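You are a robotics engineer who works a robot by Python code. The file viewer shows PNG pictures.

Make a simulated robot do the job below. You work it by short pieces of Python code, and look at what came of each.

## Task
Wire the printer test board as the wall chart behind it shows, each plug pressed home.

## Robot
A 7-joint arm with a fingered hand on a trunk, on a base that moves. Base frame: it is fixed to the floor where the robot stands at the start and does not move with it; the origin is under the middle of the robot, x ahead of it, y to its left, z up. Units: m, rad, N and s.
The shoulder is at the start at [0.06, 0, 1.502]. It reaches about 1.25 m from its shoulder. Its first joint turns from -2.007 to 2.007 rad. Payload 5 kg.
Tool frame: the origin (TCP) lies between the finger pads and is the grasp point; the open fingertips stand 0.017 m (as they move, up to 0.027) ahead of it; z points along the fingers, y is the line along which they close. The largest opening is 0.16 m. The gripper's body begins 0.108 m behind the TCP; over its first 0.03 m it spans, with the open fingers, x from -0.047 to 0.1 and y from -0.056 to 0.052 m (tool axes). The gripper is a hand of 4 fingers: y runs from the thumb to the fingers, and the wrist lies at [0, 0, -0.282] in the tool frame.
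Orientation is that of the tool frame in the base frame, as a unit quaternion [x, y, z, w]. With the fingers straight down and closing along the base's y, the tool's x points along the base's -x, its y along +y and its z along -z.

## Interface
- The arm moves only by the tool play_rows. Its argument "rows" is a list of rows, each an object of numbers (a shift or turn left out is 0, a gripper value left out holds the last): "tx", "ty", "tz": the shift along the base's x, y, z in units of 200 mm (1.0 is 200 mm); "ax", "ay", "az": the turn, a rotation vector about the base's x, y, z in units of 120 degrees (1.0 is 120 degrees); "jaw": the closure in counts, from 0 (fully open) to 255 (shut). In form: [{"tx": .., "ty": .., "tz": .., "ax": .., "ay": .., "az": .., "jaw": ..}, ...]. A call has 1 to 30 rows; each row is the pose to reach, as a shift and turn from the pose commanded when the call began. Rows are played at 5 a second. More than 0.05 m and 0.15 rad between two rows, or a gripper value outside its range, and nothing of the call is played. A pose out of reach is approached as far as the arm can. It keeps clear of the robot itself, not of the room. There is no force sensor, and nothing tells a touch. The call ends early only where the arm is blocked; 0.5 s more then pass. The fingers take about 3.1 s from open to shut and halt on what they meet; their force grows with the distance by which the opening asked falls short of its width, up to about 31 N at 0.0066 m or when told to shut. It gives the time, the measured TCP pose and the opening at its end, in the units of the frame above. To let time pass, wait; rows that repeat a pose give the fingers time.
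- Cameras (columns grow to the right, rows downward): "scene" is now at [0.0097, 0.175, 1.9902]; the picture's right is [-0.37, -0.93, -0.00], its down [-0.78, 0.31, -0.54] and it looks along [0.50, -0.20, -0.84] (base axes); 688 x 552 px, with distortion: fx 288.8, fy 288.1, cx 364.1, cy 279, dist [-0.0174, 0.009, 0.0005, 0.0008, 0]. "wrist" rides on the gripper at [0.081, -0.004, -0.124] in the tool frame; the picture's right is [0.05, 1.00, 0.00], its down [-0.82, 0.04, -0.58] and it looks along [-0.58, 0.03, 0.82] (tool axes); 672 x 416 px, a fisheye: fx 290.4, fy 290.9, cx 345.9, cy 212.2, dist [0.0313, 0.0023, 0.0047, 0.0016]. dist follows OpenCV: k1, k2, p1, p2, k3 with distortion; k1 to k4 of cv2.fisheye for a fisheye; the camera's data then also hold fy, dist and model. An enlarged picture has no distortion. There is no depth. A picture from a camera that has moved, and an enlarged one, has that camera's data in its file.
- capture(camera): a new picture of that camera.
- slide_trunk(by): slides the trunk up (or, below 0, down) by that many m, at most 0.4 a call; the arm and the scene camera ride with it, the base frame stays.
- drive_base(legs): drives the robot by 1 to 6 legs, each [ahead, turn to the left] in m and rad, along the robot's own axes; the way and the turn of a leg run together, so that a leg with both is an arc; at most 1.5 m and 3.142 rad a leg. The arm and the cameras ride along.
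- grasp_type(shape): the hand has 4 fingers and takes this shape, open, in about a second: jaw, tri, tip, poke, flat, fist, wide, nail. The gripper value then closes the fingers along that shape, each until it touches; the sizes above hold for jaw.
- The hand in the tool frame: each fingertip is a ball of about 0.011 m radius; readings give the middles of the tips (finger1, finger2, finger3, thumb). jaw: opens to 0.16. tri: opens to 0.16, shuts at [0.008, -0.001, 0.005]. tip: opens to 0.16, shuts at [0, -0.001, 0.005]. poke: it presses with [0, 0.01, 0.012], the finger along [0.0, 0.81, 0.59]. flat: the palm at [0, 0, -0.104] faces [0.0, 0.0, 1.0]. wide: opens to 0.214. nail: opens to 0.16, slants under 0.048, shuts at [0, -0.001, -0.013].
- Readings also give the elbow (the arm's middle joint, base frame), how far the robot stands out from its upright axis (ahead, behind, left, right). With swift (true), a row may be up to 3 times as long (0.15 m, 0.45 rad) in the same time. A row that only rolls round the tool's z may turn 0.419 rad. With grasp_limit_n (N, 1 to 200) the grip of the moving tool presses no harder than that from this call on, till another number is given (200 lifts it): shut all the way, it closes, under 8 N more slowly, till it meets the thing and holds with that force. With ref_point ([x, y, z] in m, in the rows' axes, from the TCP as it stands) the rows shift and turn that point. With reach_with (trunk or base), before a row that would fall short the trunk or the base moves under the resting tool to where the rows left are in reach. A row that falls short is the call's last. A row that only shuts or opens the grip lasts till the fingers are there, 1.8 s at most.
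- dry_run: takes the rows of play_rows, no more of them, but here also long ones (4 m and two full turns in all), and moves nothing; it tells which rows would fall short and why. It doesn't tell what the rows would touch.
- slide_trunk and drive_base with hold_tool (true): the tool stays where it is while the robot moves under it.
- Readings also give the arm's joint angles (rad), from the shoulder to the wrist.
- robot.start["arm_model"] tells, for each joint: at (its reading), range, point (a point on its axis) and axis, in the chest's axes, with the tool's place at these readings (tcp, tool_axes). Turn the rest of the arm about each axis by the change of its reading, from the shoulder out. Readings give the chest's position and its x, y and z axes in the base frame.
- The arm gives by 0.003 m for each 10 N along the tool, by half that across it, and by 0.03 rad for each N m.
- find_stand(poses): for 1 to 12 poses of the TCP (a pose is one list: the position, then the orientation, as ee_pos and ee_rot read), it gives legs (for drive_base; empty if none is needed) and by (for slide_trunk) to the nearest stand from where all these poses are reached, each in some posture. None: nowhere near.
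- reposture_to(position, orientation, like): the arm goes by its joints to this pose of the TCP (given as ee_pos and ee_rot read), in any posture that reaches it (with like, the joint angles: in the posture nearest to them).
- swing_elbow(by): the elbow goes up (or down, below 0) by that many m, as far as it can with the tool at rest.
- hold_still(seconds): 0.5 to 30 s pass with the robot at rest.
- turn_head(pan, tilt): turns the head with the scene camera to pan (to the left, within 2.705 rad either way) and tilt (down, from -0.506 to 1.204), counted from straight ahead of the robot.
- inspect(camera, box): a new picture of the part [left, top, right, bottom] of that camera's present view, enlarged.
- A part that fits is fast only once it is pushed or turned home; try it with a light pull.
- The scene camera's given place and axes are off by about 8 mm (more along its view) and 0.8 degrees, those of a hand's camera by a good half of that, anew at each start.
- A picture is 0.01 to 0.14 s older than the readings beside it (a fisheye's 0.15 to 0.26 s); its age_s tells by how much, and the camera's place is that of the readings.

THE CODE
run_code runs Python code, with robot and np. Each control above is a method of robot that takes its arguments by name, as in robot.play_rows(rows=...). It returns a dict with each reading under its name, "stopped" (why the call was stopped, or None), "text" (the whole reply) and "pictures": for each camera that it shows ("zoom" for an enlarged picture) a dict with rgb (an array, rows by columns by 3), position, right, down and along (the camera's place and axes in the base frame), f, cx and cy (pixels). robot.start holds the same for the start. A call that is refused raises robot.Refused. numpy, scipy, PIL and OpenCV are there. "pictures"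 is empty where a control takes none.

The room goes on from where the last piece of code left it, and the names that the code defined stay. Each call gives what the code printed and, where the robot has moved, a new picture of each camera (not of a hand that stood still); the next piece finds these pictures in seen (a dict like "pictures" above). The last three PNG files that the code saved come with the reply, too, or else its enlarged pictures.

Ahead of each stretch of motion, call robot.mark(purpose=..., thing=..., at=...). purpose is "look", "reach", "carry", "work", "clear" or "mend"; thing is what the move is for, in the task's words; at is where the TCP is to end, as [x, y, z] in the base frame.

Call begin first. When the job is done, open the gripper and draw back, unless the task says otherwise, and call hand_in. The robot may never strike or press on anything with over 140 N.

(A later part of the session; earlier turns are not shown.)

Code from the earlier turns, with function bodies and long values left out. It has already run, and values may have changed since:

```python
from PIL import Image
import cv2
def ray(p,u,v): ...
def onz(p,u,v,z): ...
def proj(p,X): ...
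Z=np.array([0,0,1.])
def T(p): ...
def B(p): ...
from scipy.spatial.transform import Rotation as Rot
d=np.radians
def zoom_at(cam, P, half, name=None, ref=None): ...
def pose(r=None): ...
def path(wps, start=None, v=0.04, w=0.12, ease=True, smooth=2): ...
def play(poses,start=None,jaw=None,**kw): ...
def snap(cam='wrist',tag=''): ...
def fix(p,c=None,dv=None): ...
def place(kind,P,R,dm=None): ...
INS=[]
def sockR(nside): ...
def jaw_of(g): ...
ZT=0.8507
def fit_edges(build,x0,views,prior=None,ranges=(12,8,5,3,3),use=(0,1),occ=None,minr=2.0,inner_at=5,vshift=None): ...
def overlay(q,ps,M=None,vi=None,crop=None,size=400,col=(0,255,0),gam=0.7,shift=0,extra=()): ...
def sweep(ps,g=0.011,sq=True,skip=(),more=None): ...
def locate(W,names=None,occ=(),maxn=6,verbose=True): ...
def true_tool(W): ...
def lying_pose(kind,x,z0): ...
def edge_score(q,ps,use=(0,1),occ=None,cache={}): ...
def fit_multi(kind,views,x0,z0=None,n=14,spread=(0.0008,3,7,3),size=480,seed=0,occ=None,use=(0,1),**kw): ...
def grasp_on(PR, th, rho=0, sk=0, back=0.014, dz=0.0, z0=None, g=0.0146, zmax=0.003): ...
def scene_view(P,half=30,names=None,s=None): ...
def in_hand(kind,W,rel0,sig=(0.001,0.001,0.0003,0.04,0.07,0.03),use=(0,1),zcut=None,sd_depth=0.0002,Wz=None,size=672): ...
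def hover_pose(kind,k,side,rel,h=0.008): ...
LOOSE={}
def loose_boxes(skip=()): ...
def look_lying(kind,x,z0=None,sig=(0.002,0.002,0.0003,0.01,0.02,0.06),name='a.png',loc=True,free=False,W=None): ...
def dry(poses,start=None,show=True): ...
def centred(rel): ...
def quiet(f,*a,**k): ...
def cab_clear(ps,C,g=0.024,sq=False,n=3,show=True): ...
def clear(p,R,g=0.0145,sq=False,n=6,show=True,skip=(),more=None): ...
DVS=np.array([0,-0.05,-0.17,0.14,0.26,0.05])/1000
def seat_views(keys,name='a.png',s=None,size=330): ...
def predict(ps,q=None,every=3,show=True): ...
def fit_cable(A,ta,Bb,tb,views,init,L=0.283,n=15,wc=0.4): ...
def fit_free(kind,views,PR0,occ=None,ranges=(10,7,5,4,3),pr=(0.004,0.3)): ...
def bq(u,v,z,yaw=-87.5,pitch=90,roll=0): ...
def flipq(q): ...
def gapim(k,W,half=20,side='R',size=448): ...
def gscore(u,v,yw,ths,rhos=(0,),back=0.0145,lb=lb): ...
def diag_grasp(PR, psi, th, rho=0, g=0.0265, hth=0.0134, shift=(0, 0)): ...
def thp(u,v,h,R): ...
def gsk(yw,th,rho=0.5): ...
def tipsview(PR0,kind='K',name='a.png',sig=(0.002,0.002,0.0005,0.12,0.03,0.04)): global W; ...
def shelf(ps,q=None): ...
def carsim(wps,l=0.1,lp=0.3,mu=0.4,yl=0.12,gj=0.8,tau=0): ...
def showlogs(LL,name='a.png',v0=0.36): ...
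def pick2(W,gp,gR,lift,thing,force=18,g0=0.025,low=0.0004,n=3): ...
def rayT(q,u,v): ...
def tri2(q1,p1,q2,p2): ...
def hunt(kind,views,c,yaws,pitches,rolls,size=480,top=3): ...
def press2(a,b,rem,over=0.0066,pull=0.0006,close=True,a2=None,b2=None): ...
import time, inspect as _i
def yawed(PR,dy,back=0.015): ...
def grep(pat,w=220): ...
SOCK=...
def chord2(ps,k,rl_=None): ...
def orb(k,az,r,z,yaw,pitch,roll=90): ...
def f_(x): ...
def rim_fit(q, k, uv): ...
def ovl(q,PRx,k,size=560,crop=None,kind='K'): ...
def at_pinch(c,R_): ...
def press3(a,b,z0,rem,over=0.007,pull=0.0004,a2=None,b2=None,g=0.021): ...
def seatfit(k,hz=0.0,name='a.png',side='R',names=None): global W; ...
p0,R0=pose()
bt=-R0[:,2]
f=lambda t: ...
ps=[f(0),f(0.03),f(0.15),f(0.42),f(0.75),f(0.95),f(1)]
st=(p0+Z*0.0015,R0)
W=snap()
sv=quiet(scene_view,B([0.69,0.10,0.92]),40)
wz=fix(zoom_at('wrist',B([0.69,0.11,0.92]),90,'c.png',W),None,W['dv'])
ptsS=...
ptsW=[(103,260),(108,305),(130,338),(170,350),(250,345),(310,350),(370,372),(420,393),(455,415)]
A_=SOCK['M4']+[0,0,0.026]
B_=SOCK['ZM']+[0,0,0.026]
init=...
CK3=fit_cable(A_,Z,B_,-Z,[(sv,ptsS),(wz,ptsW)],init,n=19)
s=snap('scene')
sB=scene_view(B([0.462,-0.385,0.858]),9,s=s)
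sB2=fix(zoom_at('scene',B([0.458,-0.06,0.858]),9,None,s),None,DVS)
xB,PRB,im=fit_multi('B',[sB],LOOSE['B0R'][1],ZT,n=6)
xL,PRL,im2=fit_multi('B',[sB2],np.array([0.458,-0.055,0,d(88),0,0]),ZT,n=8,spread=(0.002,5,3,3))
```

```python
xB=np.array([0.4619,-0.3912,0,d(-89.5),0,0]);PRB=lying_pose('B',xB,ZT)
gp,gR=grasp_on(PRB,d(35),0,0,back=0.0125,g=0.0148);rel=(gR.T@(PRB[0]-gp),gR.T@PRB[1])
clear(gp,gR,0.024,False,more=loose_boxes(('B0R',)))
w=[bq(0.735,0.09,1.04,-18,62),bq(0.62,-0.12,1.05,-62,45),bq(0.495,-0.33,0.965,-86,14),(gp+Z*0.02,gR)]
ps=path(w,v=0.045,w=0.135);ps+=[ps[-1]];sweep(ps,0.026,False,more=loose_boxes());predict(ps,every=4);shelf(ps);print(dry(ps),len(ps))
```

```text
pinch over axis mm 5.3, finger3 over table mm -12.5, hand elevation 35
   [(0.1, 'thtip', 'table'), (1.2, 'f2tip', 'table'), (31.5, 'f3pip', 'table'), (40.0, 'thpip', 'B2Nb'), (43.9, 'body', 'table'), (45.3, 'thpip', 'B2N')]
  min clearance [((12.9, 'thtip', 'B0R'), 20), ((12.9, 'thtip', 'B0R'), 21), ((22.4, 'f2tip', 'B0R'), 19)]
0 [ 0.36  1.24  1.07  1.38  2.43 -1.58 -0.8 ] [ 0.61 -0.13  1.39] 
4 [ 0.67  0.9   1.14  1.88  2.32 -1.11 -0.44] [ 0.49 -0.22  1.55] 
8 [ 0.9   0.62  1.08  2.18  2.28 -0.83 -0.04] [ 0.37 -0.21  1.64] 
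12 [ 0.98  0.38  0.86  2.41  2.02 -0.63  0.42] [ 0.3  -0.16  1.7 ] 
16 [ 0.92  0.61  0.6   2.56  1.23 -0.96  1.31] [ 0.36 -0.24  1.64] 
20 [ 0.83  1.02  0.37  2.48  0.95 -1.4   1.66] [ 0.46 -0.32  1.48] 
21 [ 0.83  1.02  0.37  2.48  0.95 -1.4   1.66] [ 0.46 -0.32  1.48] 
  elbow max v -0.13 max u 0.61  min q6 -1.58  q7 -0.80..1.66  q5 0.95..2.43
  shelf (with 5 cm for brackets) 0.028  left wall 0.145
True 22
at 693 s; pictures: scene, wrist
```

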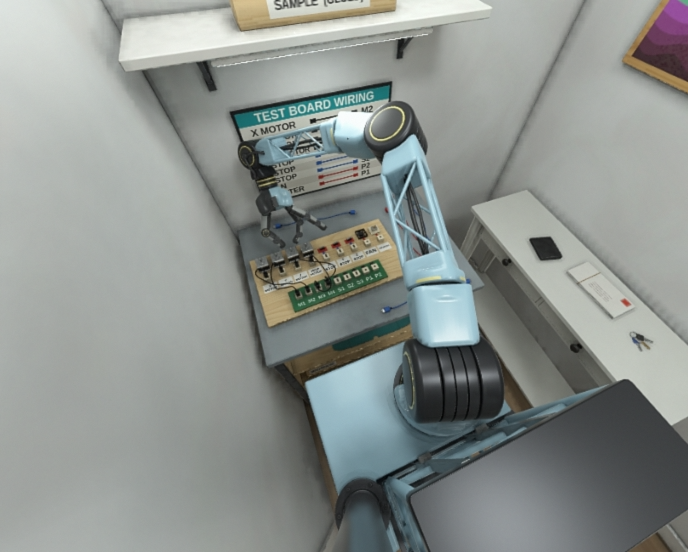

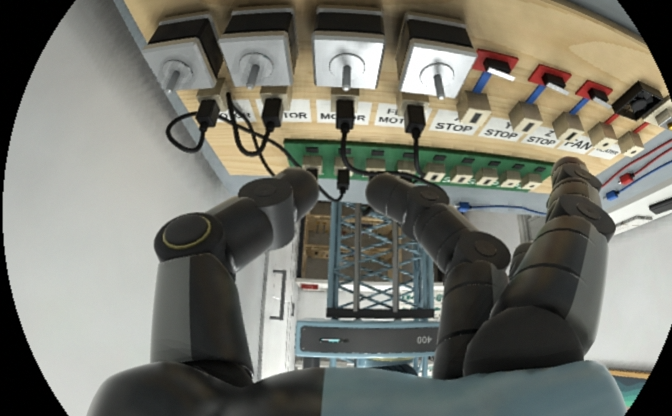

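```python
w=[bq(0.725,0.095,1.015,-18,62),bq(0.63,-0.12,1.015,-62,45),bq(0.505,-0.335,0.94,-84,13),(gp+Z*0.02,gR)]
ps=path(w,v=0.045,w=0.135);ps+=[ps[-1]];sweep(ps,0.026,False,more=loose_boxes());predict(ps,show=False);shelf(ps);cab_clear(ps,CK3,0.026,False,1)
if dry(ps):
    robot.mark(purpose='reach',thing='blue lead, plug for S1',at=list(gp))
    r=play(ps,None,jaw_of(0.026))
    W,xB,PRB=look_lying('B',xB,sig=(0.0015,0.0015,0.0003,0.02,0.02,0.03))
    P,R=true_tool(W);print('tool-gp',np.round(T(P-gp)*1000,1))
```

```text
min clearance [((12.9, 'thtip', 'B0R'), 20), ((12.9, 'thtip', 'B0R'), 21), ((19.5, 'f2tip', 'B0R'), 19)]
  elbow max v -0.13 max u 0.61  min q6 -1.57  q7 -0.80..1.67  q5 0.95..2.43
  shelf (with 5 cm for brackets) 0.040  left wall 0.144
  cable [(np.float64(51.3), 0, 'f2tip', [0.727, 0.158, 0.941])]
t 697.5 stop None uvz [ 0.4573 -0.3769  0.8863] gap 0.0272 q [0.648, 0.981, 0.185, 2.48, 0.956, -1.258, 1.766] elbow [ 0.51 -0.26  1.5 ] chest z 1.2534
 err mm [-3.4 -2.3  0.3] rot [ 0.0002  0.0002 -0.0005]
cam  dv [0. 0. 0. 0. 0. 0.] sd [1. 1. 1.]
search 0.65 (next -) [-0.4 -1.1 -0.3 17.3  8.   4.5]
search 0.66 (next -) [-0.   0.  -0.1  2.8  1.5 -1.4]
plug front [ 0.463  -0.3907  0.8579] yaw,pitch,roll [-89.3   0.5   1.1] lift mm 0.1
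tool-gp [-2.3 -2.2 21.9]
at 698 s; pictures: scene, wrist, a.png
```

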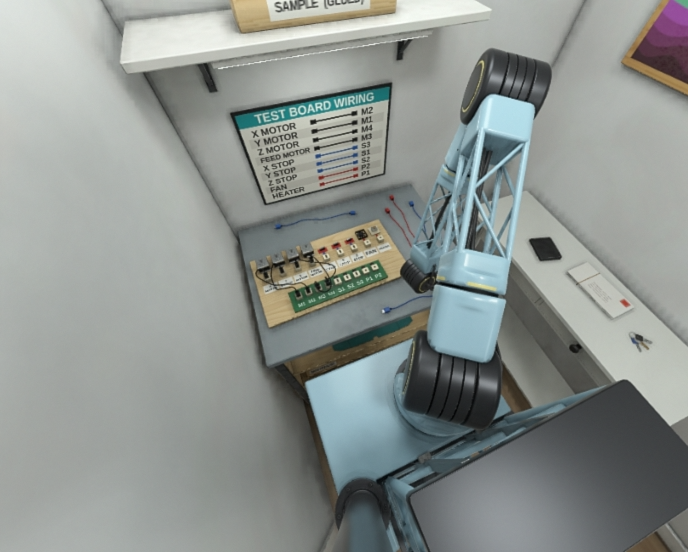

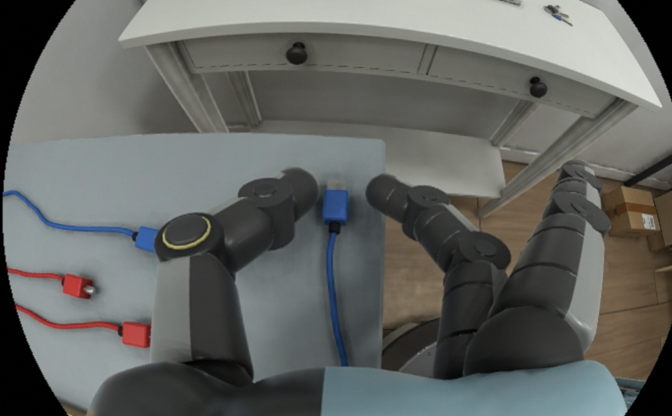

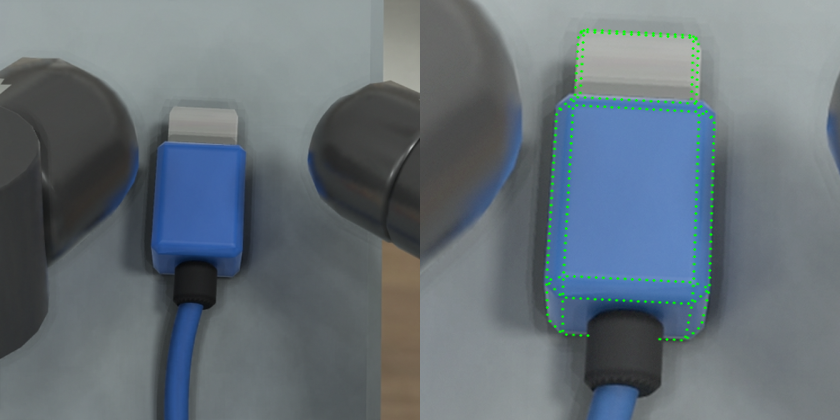

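```python
gp,gR=grasp_on(PRB,d(35),0,0,back=0.0128,g=0.015);rel=(gR.T@(PRB[0]-gp),gR.T@PRB[1])
def car(k,du=-0.006):
    dv=SOCK[k][1]-SOCK['M4'][1];f=lambda u,v,z,y,p,a=1:bq(u+du*a+(SOCK[k][0]-SOCK['M4'][0])*(1-a),v+dv,z,y,p)
    top=[f(0.503,-0.015,1.18,78,50)]
    lay=[f(0.505,0.025,1.145,76,48),f(0.507,0.065,1.127,75,46),f(0.508,0.13,1.113,75,44),f(0.51,0.19,1.078,72,44),f(0.517,0.235,1.028,62,46)]
    ut=[f(0.548,0.238,1.005,20,54,0.6),f(0.595,0.215,1.0,-28,57,0.2),f(0.622,0.165,1.0,-65,64,0),f(0.628,0.10,0.99,-84,78,0)]
    return top,lay,ut
top,lay,ut=car('S1')
lift=[(gp+Z*0.004,gR),(gp+Z*0.016+B([0.002,0.003,0]),gR),bq(0.47,-0.381,0.893,-89,4)]
up=[bq(0.497,-0.345,0.965,-92,24),bq(0.518,-0.26,1.06,-88,50),bq(0.524,-0.16,1.145,-50,58),bq(0.513,-0.09,1.18,15,57)]+top
ps1=path(up,lift[-1]);ps2=path(lay+ut,ps1[-1])
al=lift+ps1+ps2;predict(al,every=4);shelf(al);sweep(al[3:],0.012,True,more=loose_boxes(('B0R','B0L')));cab_clear(al,CK3,0.012,True,1);print(dry(al),len(ps1),len(ps2))
```

```text
pinch over axis mm 4.6, finger3 over table mm -15.1, hand elevation 36
0 [ 0.65  1.02  0.19  2.46  0.93 -1.27  1.8 ] [ 0.51 -0.26  1.48] 
4 [ 0.72  0.71  0.27  2.5   1.1  -0.91  1.52] [ 0.43 -0.23  1.6 ] 
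8 [ 1.07  0.36  0.6   2.41  2.11 -0.51  0.42] [ 0.27 -0.17  1.71] 
12 [ 1.52  0.28  1.12  2.36  2.7  -0.7  -0.37] [ 0.2  -0.15  1.73] 
16 [ 1.76  0.28  1.49  2.33  2.81 -0.86 -0.8 ] [ 0.17 -0.15  1.73] 
20 [ 1.85  0.37  1.72  2.35  2.7  -0.94 -1.05] [ 0.14 -0.18  1.72] 
24 [ 1.82  0.48  1.83  2.36  2.59 -1.03 -1.31] [ 0.14 -0.22  1.7 ] 
28 [ 1.77  0.62  1.89  2.39  2.48 -1.08 -1.59] [ 0.14 -0.28  1.67] 
32 [ 1.72  0.77  1.94  2.42  2.4  -1.15 -1.9 ] [ 0.14 -0.34  1.62] 
36 [ 1.67  0.89  1.97  2.43  2.35 -1.21 -2.16] [ 0.15 -0.38  1.58] 
40 [ 1.4   0.78  1.8   2.53  2.3  -0.89 -1.87] [ 0.25 -0.33  1.62] 
44 [ 0.71  0.58  1.3   2.52  2.09 -0.54 -1.23] [ 0.39 -0.15  1.67] 
48 [ 0.49  0.56  1.09  2.45  2.14 -0.56 -0.81] [ 0.42 -0.1   1.67] 
52 [ 0.37  0.57  0.97  2.36  2.27 -0.62 -0.48] [ 0.43 -0.07  1.66] 
56 [ 0.34  0.56  0.87  2.29  2.39 -0.61 -0.19] [ 0.44 -0.06  1.66] 
60 [ 0.38  0.57  0.8   2.25  2.55 -0.59  0.03] [ 0.44 -0.08  1.66] 
64 [ 0.52  0.58  0.79  2.24  2.73 -0.55  0.15] [ 0.42 -0.12  1.65] 
68 [ 0.85  0.7   0.9   2.25  2.86 -0.5   0.08] [ 0.4  -0.23  1.62] 
  elbow max v -0.06 max u 0.51  min q6 -1.27  q7 -2.16..1.80  q5 0.93..2.86
  shelf (with 5 cm for brackets) 0.156  left wall 0.095
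  min clearance [((46.8, 'thtip', 'table'), 0), ((64.8, 'f3tip', 'table'), 1), ((80.0, 'f2tip', 'bootM4'), 64)]
  cable [(np.float64(34.0), 68, 'f2tip', [0.617, 0.062, 0.956])]
True 34 32
at 698 s; pictures: scene, wrist
```

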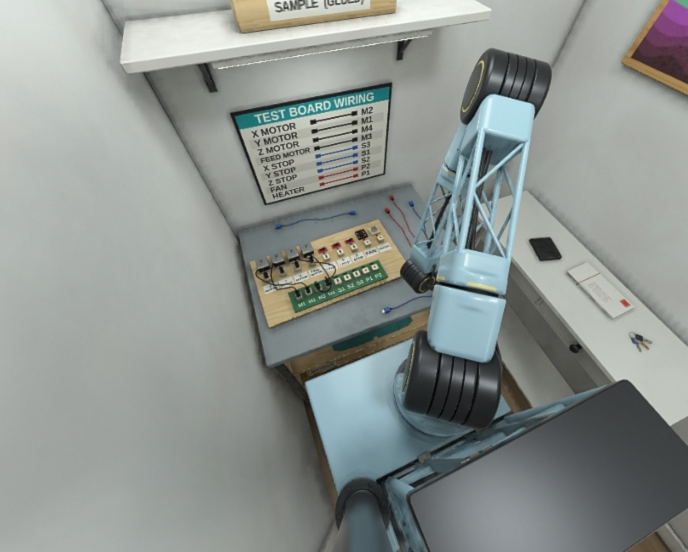

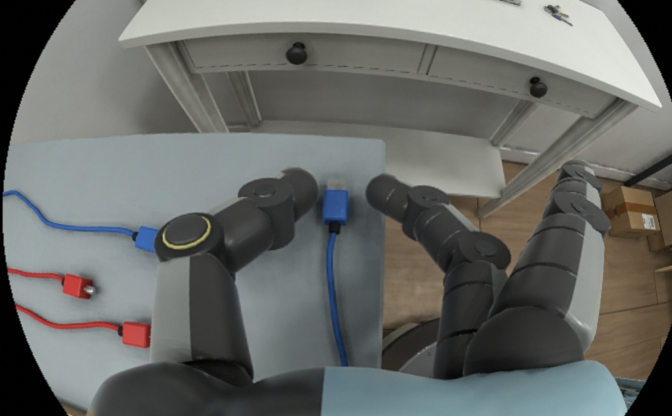

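```python
r=pick2(W,gp,gR,lift+[lift[-1]],'blue lead, plug for S1',low=0.0015)
print(r['fingertips'])
W=snap();rel2,im=in_hand('B',W,centred(rel),sd_depth=0.0006);Image.fromarray(im).save('a.png')
```

```text
t 700.3 stop None uvz [ 0.4689 -0.3629  0.899 ] gap 0.0175 q [0.656, 0.909, 0.216, 2.492, 0.983, -1.169, 1.714] elbow [ 0.49 -0.25  1.53] chest z 1.2531
 err mm [ 0.1  1.7 -2.7] rot [-0.0019 -0.0039 -0.0041]
[[0.0293, 0.1039, 0.0003], [0.0, 0.0147, 0.004], [-0.0294, 0.107, -0.0001], [0.0001, -0.0204, 0.0028]]
search 0.60 (next -) [-0.  -0.4 -0.2 -9.6 10.2 40. ]
d [ 0.06  0.05 -0.   -3.96 -8.51  6.88] depth -0.03 rms 0.37 n 182
 theta 34.9 rho -0.8 skew 2.7  pinch in plug mm [-12.8  -1.3   4.4] tip in tool [10.1  -3.68 27.26]
at 700 s; pictures: scene, wrist, a.png
```

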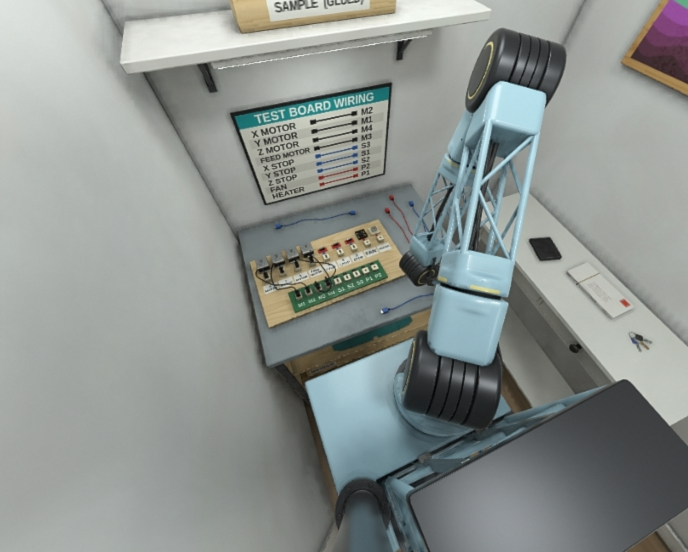

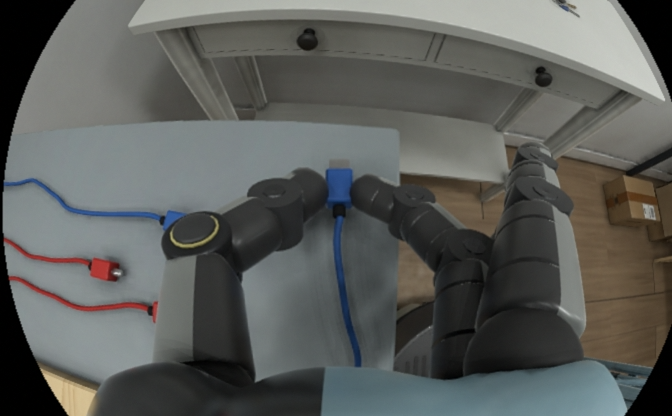

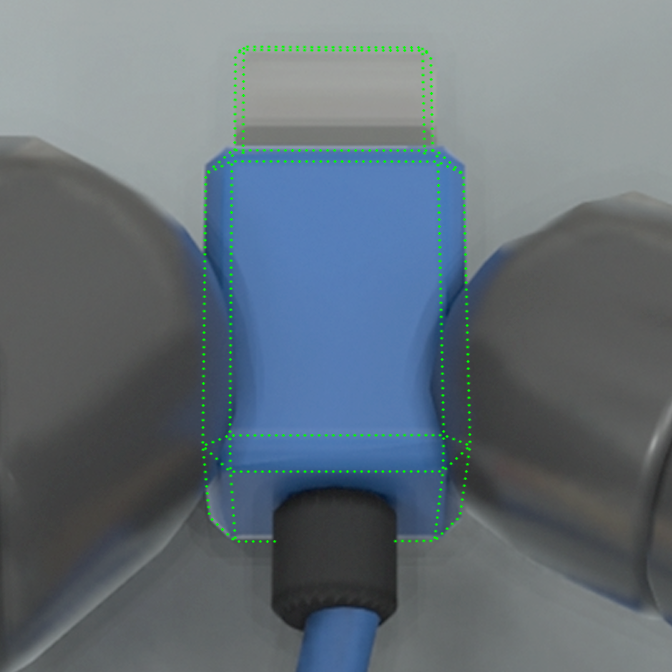

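```python
rel=rel2;top,lay,ut=car('S1')
up=[bq(0.497,-0.345,0.965,-92,24),bq(0.518,-0.26,1.06,-88,50),bq(0.524,-0.16,1.145,-50,58),bq(0.513,-0.09,1.18,15,57)]+top
ps1=path(up)
del LOOSE['B0R'],LOOSE['B0L']
if dry(ps1):
    robot.mark(purpose='carry',thing='blue lead to S1, laying its free plug on the front strip',at=list(hover_pose('B','S1','R',rel,0.0)[0]))
    r=play(ps1,None,255);print(r['fingertips'])
    W=snap();sv=quiet(scene_view,B([0.49,-0.10,1.0]),60);Image.fromarray(sv['rgb']).save('b.png')
```

```text
t 708.2 stop None uvz [ 0.4983 -0.0585  1.1985] gap 0.0146 q [1.574, 1.105, 2.032, 2.44, 2.215, -1.389, -1.946] elbow [ 0.19 -0.44  1.49] chest z 1.2533
 err mm [ 0.  -1.8  0.8] rot [ 0.0007 -0.002   0.0008]
[[0.0298, 0.1053, 0.0009], [-0.0005, 0.013, 0.0032], [-0.0297, 0.1027, 0.0027], [-0.0006, -0.0198, 0.0039]]
at 709 s; pictures: scene, wrist, b.png
```

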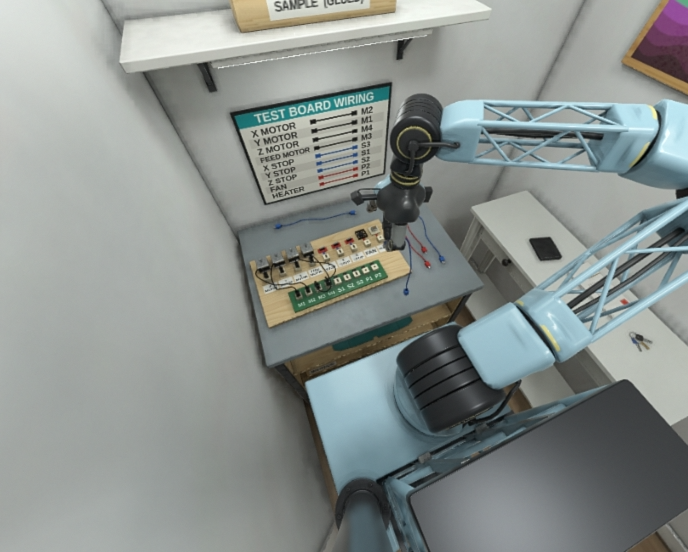

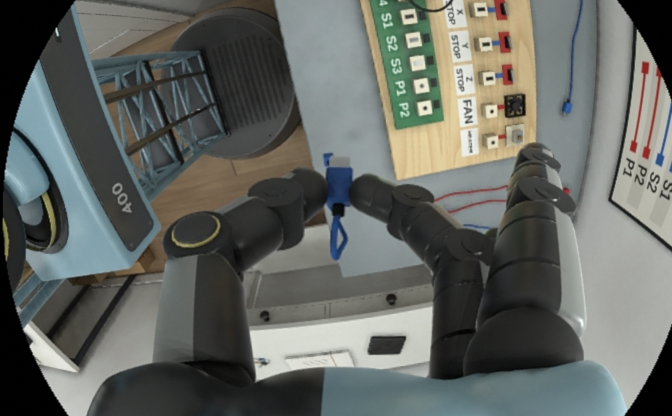

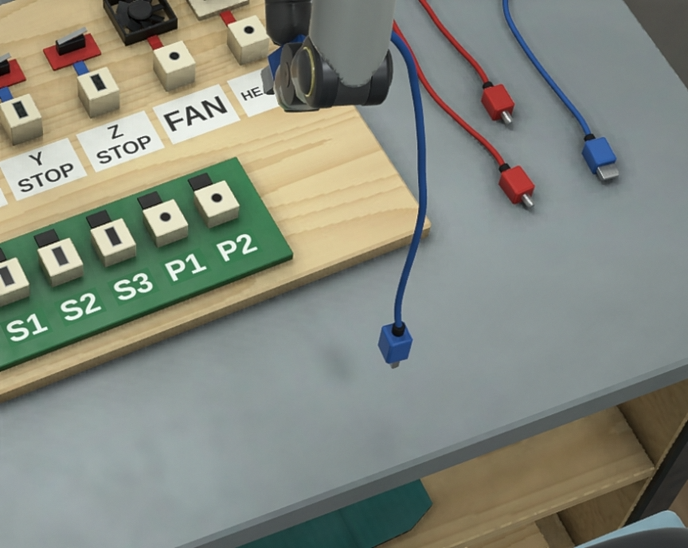

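```python
locate(W);wz=fix(zoom_at('wrist',B([0.49,-0.12,0.92]),30,'a.png',W),None,W['dv'])
for zz in (0.88,0.90,0.92,0.94): X=onz(sv,395,343,zz);print(np.round(T(X),3),np.round(proj(wz,X)))
```

```text
cam  dv [0. 0. 0. 0. 0. 0.] sd [1. 1. 1.]
[ 0.497 -0.151  0.88 ] [397. 407.]
[ 0.487 -0.143  0.9  ] [343. 416.]
[ 0.478 -0.136  0.92 ] [284. 425.]
[ 0.469 -0.128  0.94 ] [219. 435.]
at 711 s; pictures: a.png
```

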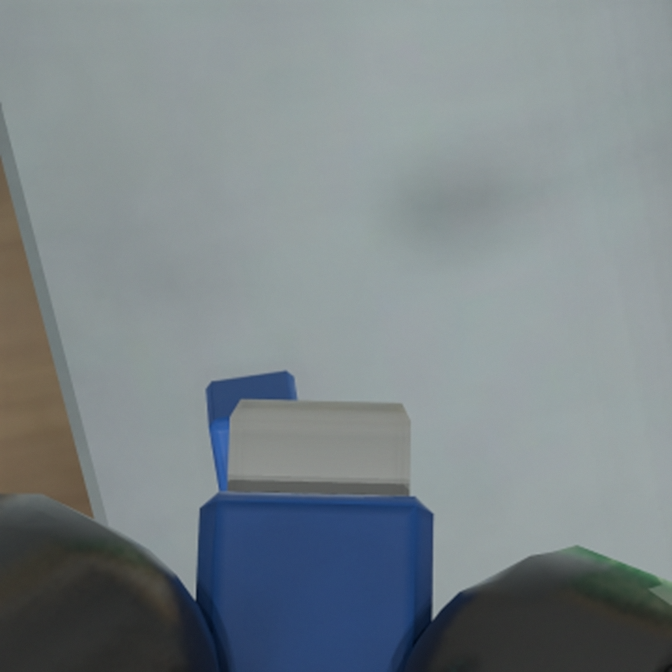

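```python
top,lay,ut=car('S1',du=-0.003)
ps2=path(lay+ut);predict(ps2,every=6);shelf(ps2)
if dry(ps2):
    r=play(ps2,None,255);print(r['fingertips'])
    W=snap();sv=quiet(scene_view,B([0.56,0.07,0.90]),55);Image.fromarray(sv['rgb']).save('b.png')
```

```text
0 [ 1.55  1.1   2.    2.46  2.19 -1.35 -1.9 ] [ 0.2  -0.43  1.5 ] 
6 [ 0.96  0.92  1.64  2.55  1.92 -0.92 -1.18] [ 0.41 -0.3   1.56] 
12 [ 0.61  0.86  1.34  2.42  1.89 -0.91 -0.43] [ 0.49 -0.18  1.57] 
18 [ 0.55  0.83  1.22  2.3   2.04 -0.9   0.06] [ 0.49 -0.16  1.58] 
24 [ 0.63  0.8   1.14  2.22  2.22 -0.82  0.44] [ 0.47 -0.19  1.59] 
30 [ 0.99  0.9   1.15  2.23  2.42 -0.67  0.53] [ 0.4  -0.31  1.55] 
31 [ 1.02  0.91  1.15  2.23  2.43 -0.66  0.52] [ 0.4  -0.32  1.55] 
  elbow max v -0.16 max u 0.50  min q6 -1.35  q7 -1.90..0.56  q5 1.81..2.43
  shelf (with 5 cm for brackets) 0.152  left wall 0.095
t 718.3 stop None uvz [0.6279 0.0594 1.0081] gap 0.0151 q [1.007, 0.892, 1.136, 2.236, 2.459, -0.644, 0.492] elbow [ 0.4  -0.32  1.55] chest z 1.2534
 err mm [ 0.7 -0.8 -0. ] rot [ 0.0039 -0.0032  0.0011]
[[0.0299, 0.0945, 0.0051], [-0.0005, 0.013, 0.0032], [-0.0298, 0.1069, -0.0008], [0.0, -0.0208, 0.0048]]
at 718 s; pictures: scene, wrist, b.png
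```

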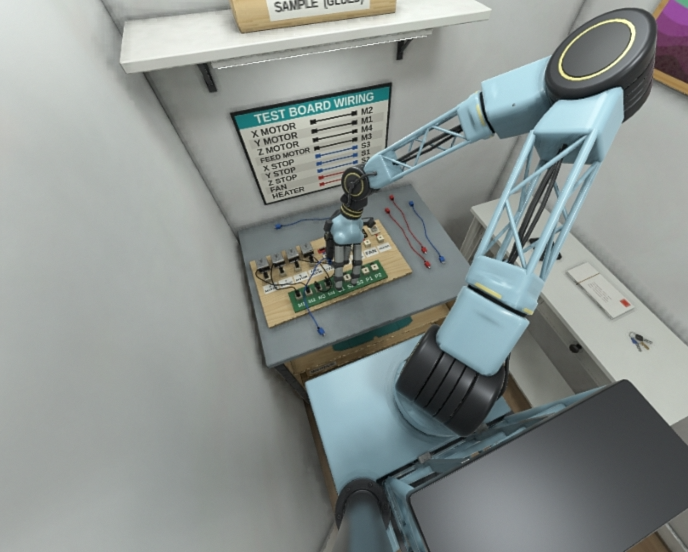

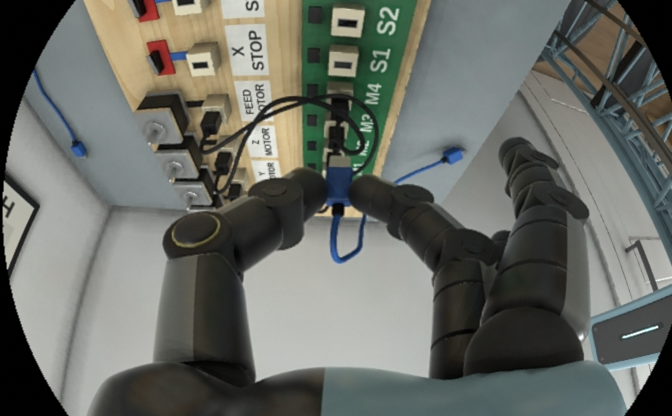

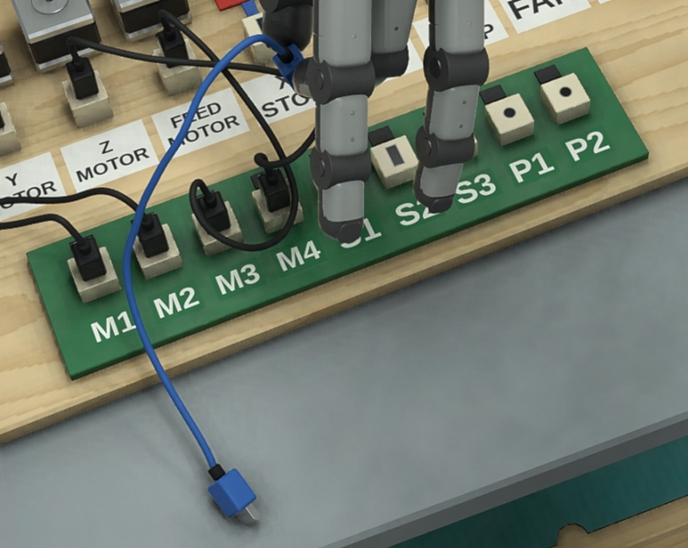

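```python
locate(W);c0=onz(sv,232,492,ZT+0.009);print(T(c0))
s1_=quiet(scene_view,c0,9);w1_=fix(zoom_at('wrist',c0,24,None,W),None,W['dv'])
Image.fromarray(np.hstack([cv2.resize(s1_['rgb'],(600,480)),cv2.resize(w1_['rgb'],(480,480))])).save('a.png')
PRF,im=hunt('B',[s1_,w1_],c0+B([-0.009,-0.003,0]),(-170,-150),(0,20),(45,90,135));Image.fromarray(im).save('b.png')
wz=fix(zoom_at('wrist',B([0.58,0.12,0.93]),110,'c.png',W),None,W['dv'])
```

```text
cam  S2:30/0.06 S1:31/0.06 XS:26/0.04 dv [ 0.37 -0.56  0.66  0.   -0.32  2.35] sd [0.38 0.39 0.26]
[0.48   0.1651 0.8597]
1068 [0.4696 0.1622 0.8594] [-160.   25.   68.]
1056 [0.4696 0.1625 0.8592] [-161.   26.  160.]
1026 [0.4694 0.1625 0.8596] [-162.   24.   68.]
at 718 s; pictures: a.png, b.png, c.png
```

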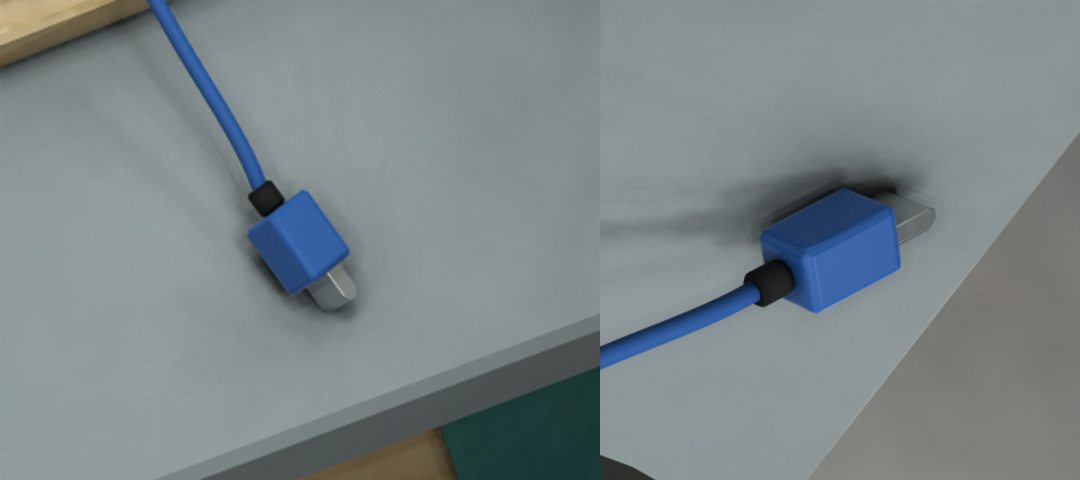

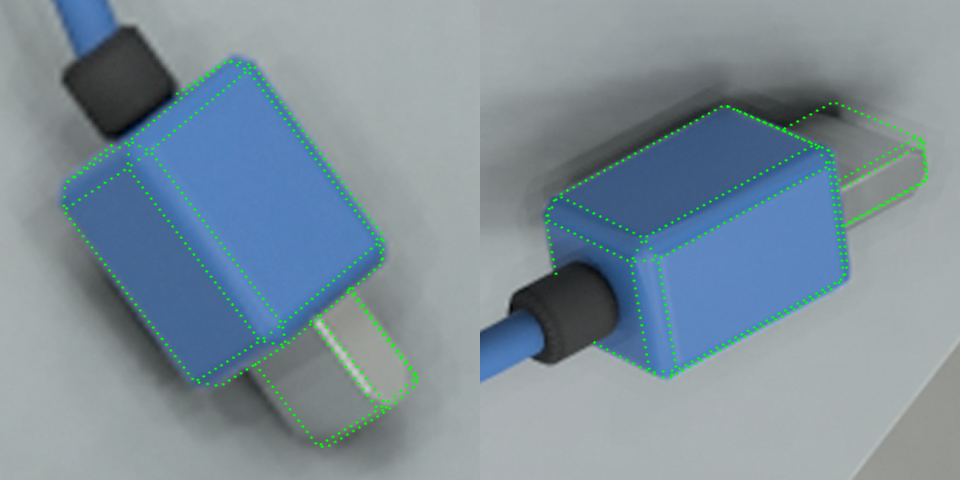

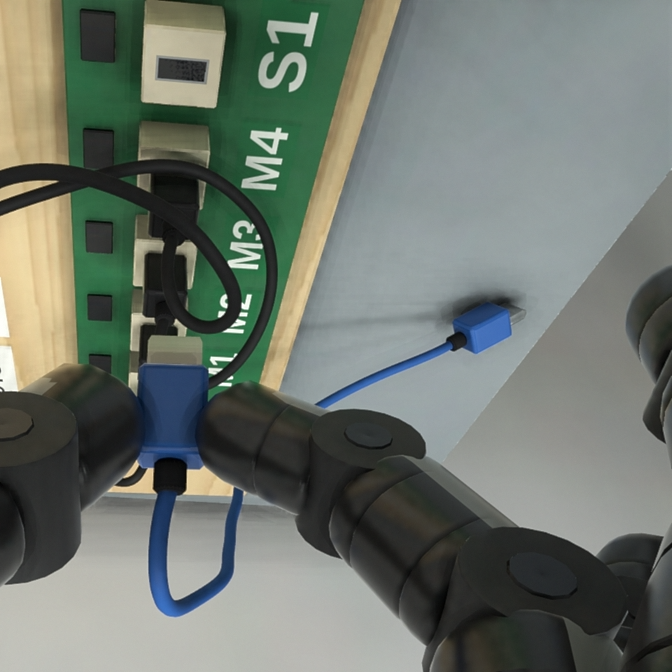

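```python
rel3,im=in_hand('B',W,rel,sd_depth=0.0004);rel=rel3
ps=path([bq(0.634,0.082,0.996,-52,78),bq(0.642,0.105,0.993,-18,77)],v=0.03,w=0.12);predict(ps,show=False);sweep(ps,0.012,True);cab_clear(ps,CK3,0.012,True,1)
def freeview(c0,half=50,name='b.png'):
    global W,sv
    W=snap();locate(W);sv=quiet(scene_view,B(c0),half);Image.fromarray(sv['rgb']).save(name)
def blue_blob(q,z=ZT+0.009,near=None):
    im=q['rgb'].astype(int);m=((im[...,2]-im[...,0]>45)&(im[...,2]-im[...,1]>30)).astype(np.uint8)
    dt=cv2.distanceTransform(m,cv2.DIST_L2,3);n,lab,st_,cen=cv2.connectedComponentsWithStats((dt>dt.max()*0.6).astype(np.uint8))
    return [np.round(T(onz(q,*c,z)),3).tolist() for c in cen[1:]]
if dry(ps):
    robot.mark(purpose='mend',thing='free plug of the blue lead, laid pointing right',at=list(ps[-1][0]))
    r=play(ps,None,255);print(r['fingertips']);freeview([0.56,0.07,0.90],55);print(blue_blob(sv))
```

```text
search 0.60 (next -) [  0.6  -0.    0.1  -9.1 -41.4 -35. ]
d [ 0.1   0.01 -0.19 -1.91 -1.84  1.89] depth -0.21 rms 0.55 n 190
 theta 37.4 rho -1.3 skew 0.8  pinch in plug mm [-13.3  -1.3   4.1] tip in tool [11.68 -2.91 27.07]
  elbow max v -0.28 max u 0.51  min q6 -1.25  q7 -0.33..0.45  q5 2.33..2.45
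  min clearance [((80.2, 'thtip', 'bootM4'), 0), ((80.3, 'f2tip', 'bootM4'), 11), ((80.6, 'f2tip', 'bootM4'), 10)]
  cable [(np.float64(35.6), 0, 'f2tip', [0.617, 0.062, 0.956])]
t 721.3 stop None uvz [0.6434 0.1033 1.0124] gap 0.0142 q [0.761, 1.148, 1.262, 1.958, 2.32, -1.258, -0.323] elbow [ 0.51 -0.29  1.45] chest z 1.2534
 err mm [-0.6  1.7  0.9] rot [ 0.0013 -0.0003 -0.0005]
[[0.0299, 0.0945, 0.0051], [-0.0005, 0.013, 0.0032], [-0.0298, 0.1069, -0.0008], [0.0, -0.0208, 0.0048]]
cam  S1:13/0.03 S2:29/0.02 S3:32/0.10 P1:19/0.07 P2:13/0.12 dv [ 0.05 -0.46  0.47 -0.51  0.26 -0.74] sd [0.34 0.4  0.36]
[[0.473, 0.168, 0.86]]
at 722 s; pictures: scene, wrist, b.png
```

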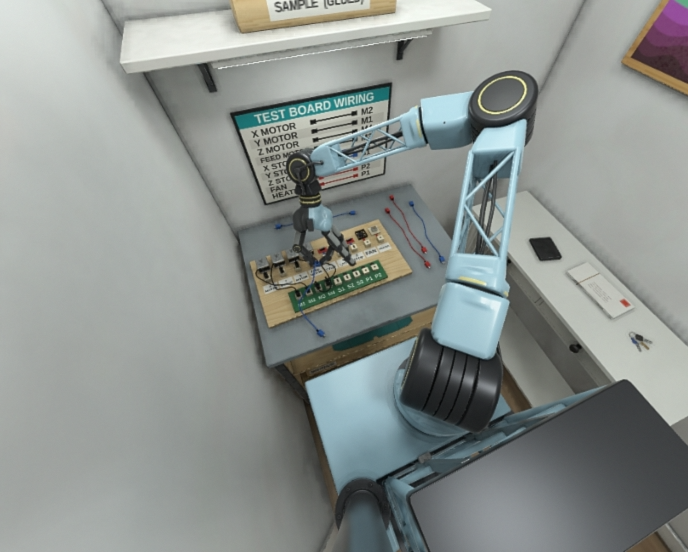

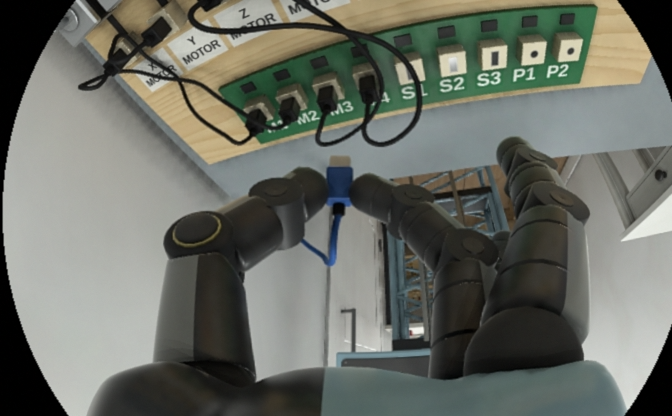

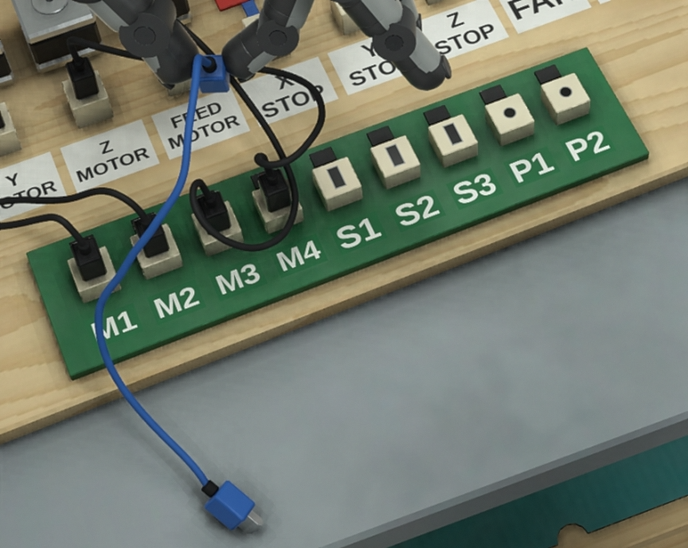

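```python
ps=path([bq(0.59,0.125,1.07,-15,66),bq(0.562,0.11,1.14,-10,57),bq(0.558,0.05,1.155,-8,55),bq(0.558,0.0,1.148,-8,55)],v=0.035,w=0.12);predict(ps,show=False);shelf(ps)
if dry(ps):
    r=play(ps+[ps[-1]],None,255);print(r['fingertips'])
    time.sleep(1.5);freeview([0.51,0.0,0.98],55)
    c0=B([0.49,0.0,0.93]);wz=fix(zoom_at('wrist',c0,70,'a.png',W),None,W['dv'])
```

```text
elbow max v -0.28 max u 0.51  min q6 -1.27  q7 -0.41..-0.20  q5 2.24..2.31
  shelf (with 5 cm for brackets) 0.103  left wall 0.205
t 724.5 stop None uvz [ 0.5531 -0.0034  1.1666] gap 0.0151 q [1.304, 0.888, 1.763, 2.334, 2.244, -1.253, -0.426] elbow [ 0.29 -0.36  1.58] chest z 1.2534
 err mm [-0.4 -1.4  0.3] rot [-0.0008 -0.0011 -0.001 ]
[[0.0299, 0.0945, 0.0051], [-0.0005, 0.013, 0.0032], [-0.0298, 0.1069, -0.0008], [0.0, -0.0208, 0.0048]]
cam  dv [0. 0. 0. 0. 0. 0.] sd [1. 1. 1.]
at 728 s; pictures: scene, wrist, b.png, a.png
```

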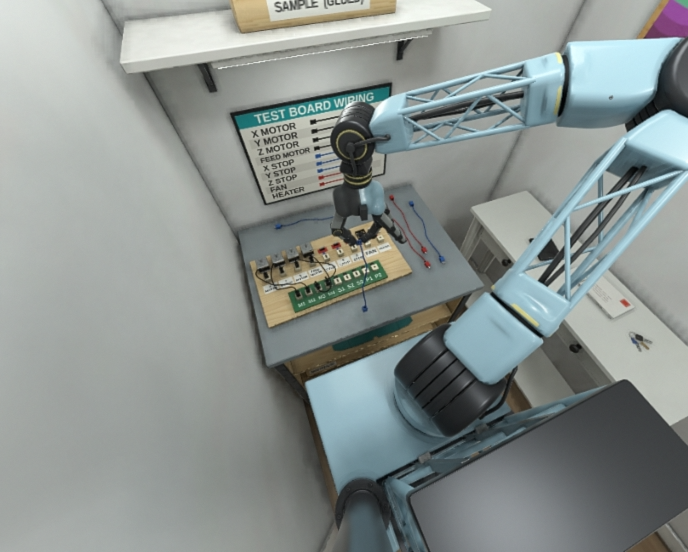

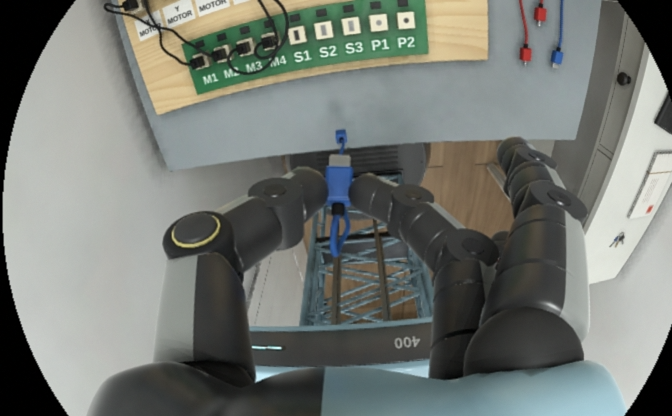

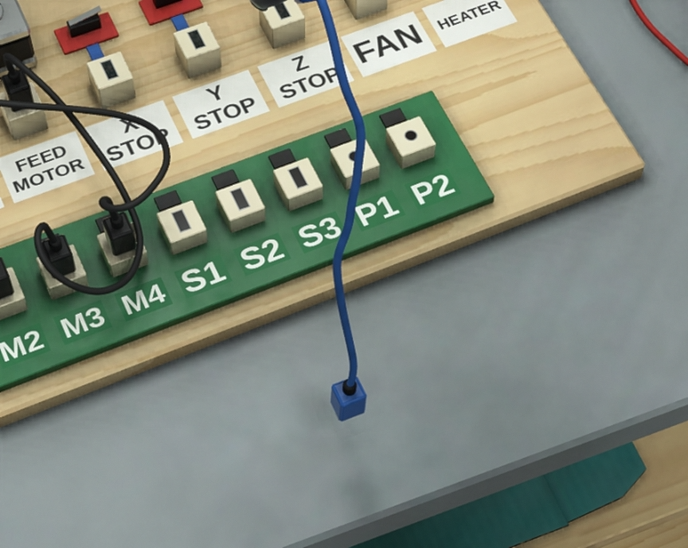

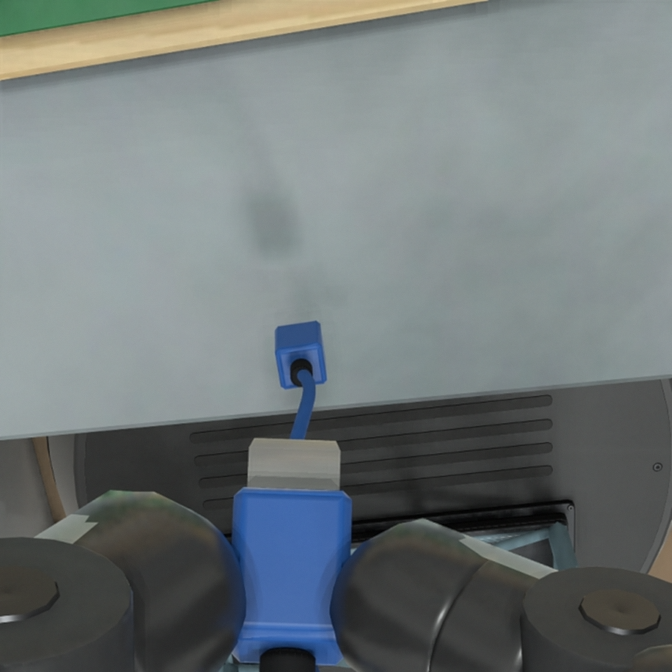

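```python
def tri(q1,uv1,q2,uv2):
    o1,d1=ray(q1,*uv1);o2,d2=ray(q2,*uv2);t=np.linalg.lstsq(np.c_[d1,-d2],o2-o1,rcond=None)[0];a,b=o1+d1*t[0],o2+d2*t[1];return (a+b)/2,np.linalg.norm(a-b)
c0,e_=tri(sv,(348,400),wz,(300,355));print(T(c0),e_)
s1_=quiet(scene_view,c0,9);w1_=fix(zoom_at('wrist',c0,20,None,W),None,W['dv'])
res=[]
for yw in (0,30,60,90,120,150):
    for tl in ((0,0),(0.3,0),(-0.3,0),(0,0.3),(0,-0.3)):
        R0_=Rot.from_rotvec(B([*tl,0])).as_matrix()@Rot.from_rotvec(Z*d(yw)).as_matrix()@sockR('R')
        try: PRf=quiet(fit_free,'B',[s1_,w1_],(c0+R0_[:,0]*0.01,R0_),ranges=(20,12,8,5,4,3),pr=(0.006,0.4))
        except Exception: continue
        res.append((sum(edge_score(q,place('B',*PRf),(0,1),None) for q in (s1_,w1_)),PRf))
res.sort(key=lambda a:-a[0])
for sc,PRf in res[:4]: print(round(sc),T(PRf[0]),'axis',np.round(T(PRf[1][:,0]),2),'z',np.round(T(PRf[1][:,2]),2))
Image.fromarray(np.hstack([overlay(q,place('B',*res[0][1]),size=480) for q in (s1_,w1_)])).save('a.png')
```

```text
[0.479  0.0112 0.9042] 0.0006951445945446077
782 [0.4801 0.0112 0.8964] axis [ 0.02  0.04 -1.  ] z [1.   0.02 0.02]
782 [0.4801 0.0112 0.8964] axis [ 0.02  0.04 -1.  ] z [1.   0.02 0.02]
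782 [0.4801 0.0112 0.8964] axis [ 0.02  0.04 -1.  ] z [1.   0.02 0.02]
782 [0.4801 0.0112 0.8964] axis [ 0.02  0.04 -1.  ] z [1.   0.02 0.02]
at 728 s; pictures: a.png
```

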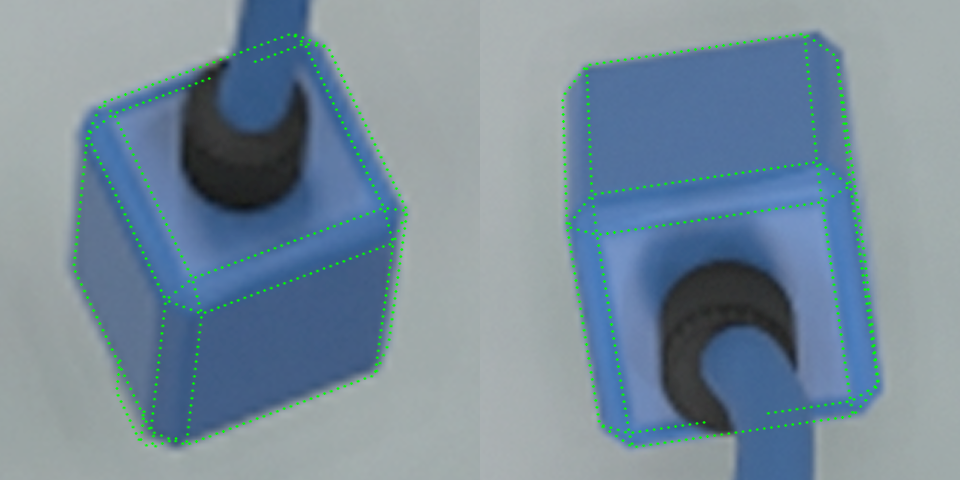

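```python
w=[bq(0.535,-0.02,1.14,-42,55),bq(0.503,-0.035,1.122,-74,55),bq(0.502,-0.02,1.095,-77,56),bq(0.505,0.005,1.06,-79,58)]
ps=path(w,v=0.022,w=0.11);predict(ps,every=5);print(len(ps))
if dry(ps):
    r=play(ps+[ps[-1]],None,255);print(r['fingertips'])
    freeview([0.51,0.04,0.94],50)
    wz=fix(zoom_at('wrist',B([0.49,0.07,0.92]),80,'a.png',W),None,W['dv'])
```

```text
0 [ 1.32  0.88  1.77  2.34  2.25 -1.24 -0.39] [ 0.29 -0.36  1.58] 
5 [ 1.44  0.76  1.76  2.4   2.33 -1.11  0.01] [ 0.24 -0.33  1.62] 
10 [ 1.59  0.63  1.77  2.48  2.41 -0.94  0.4 ] [ 0.19 -0.29  1.66] 
15 [ 1.33  0.59  1.49  2.54  2.35 -0.72  0.63] [ 0.26 -0.26  1.67] 
  elbow max v -0.26 max u 0.29  min q6 -1.24  q7 -0.39..0.63  q5 2.25..2.42
16
t 731.5 stop None uvz [0.503  0.0076 1.0781] gap 0.014 q [1.326, 0.583, 1.485, 2.531, 2.354, -0.723, 0.628] elbow [ 0.26 -0.26  1.67] chest z 1.2524
 err mm [ 1.2  0.  -0.4] rot [ 0.0009 -0.0029  0.0003]
[[0.0299, 0.0945, 0.0051], [0.0005, 0.0134, 0.0047], [-0.0298, 0.1069, -0.0008], [0.0, -0.0208, 0.0048]]
cam  P1:24/0.05 S3:30/0.10 S2:26/0.06 S1:30/0.14 dv [ 0.02  0.1   0.39 -0.49 -0.57  0.2 ] sd [0.52 0.56 0.37]
at 731 s; pictures: scene, wrist, b.png, a.png
```

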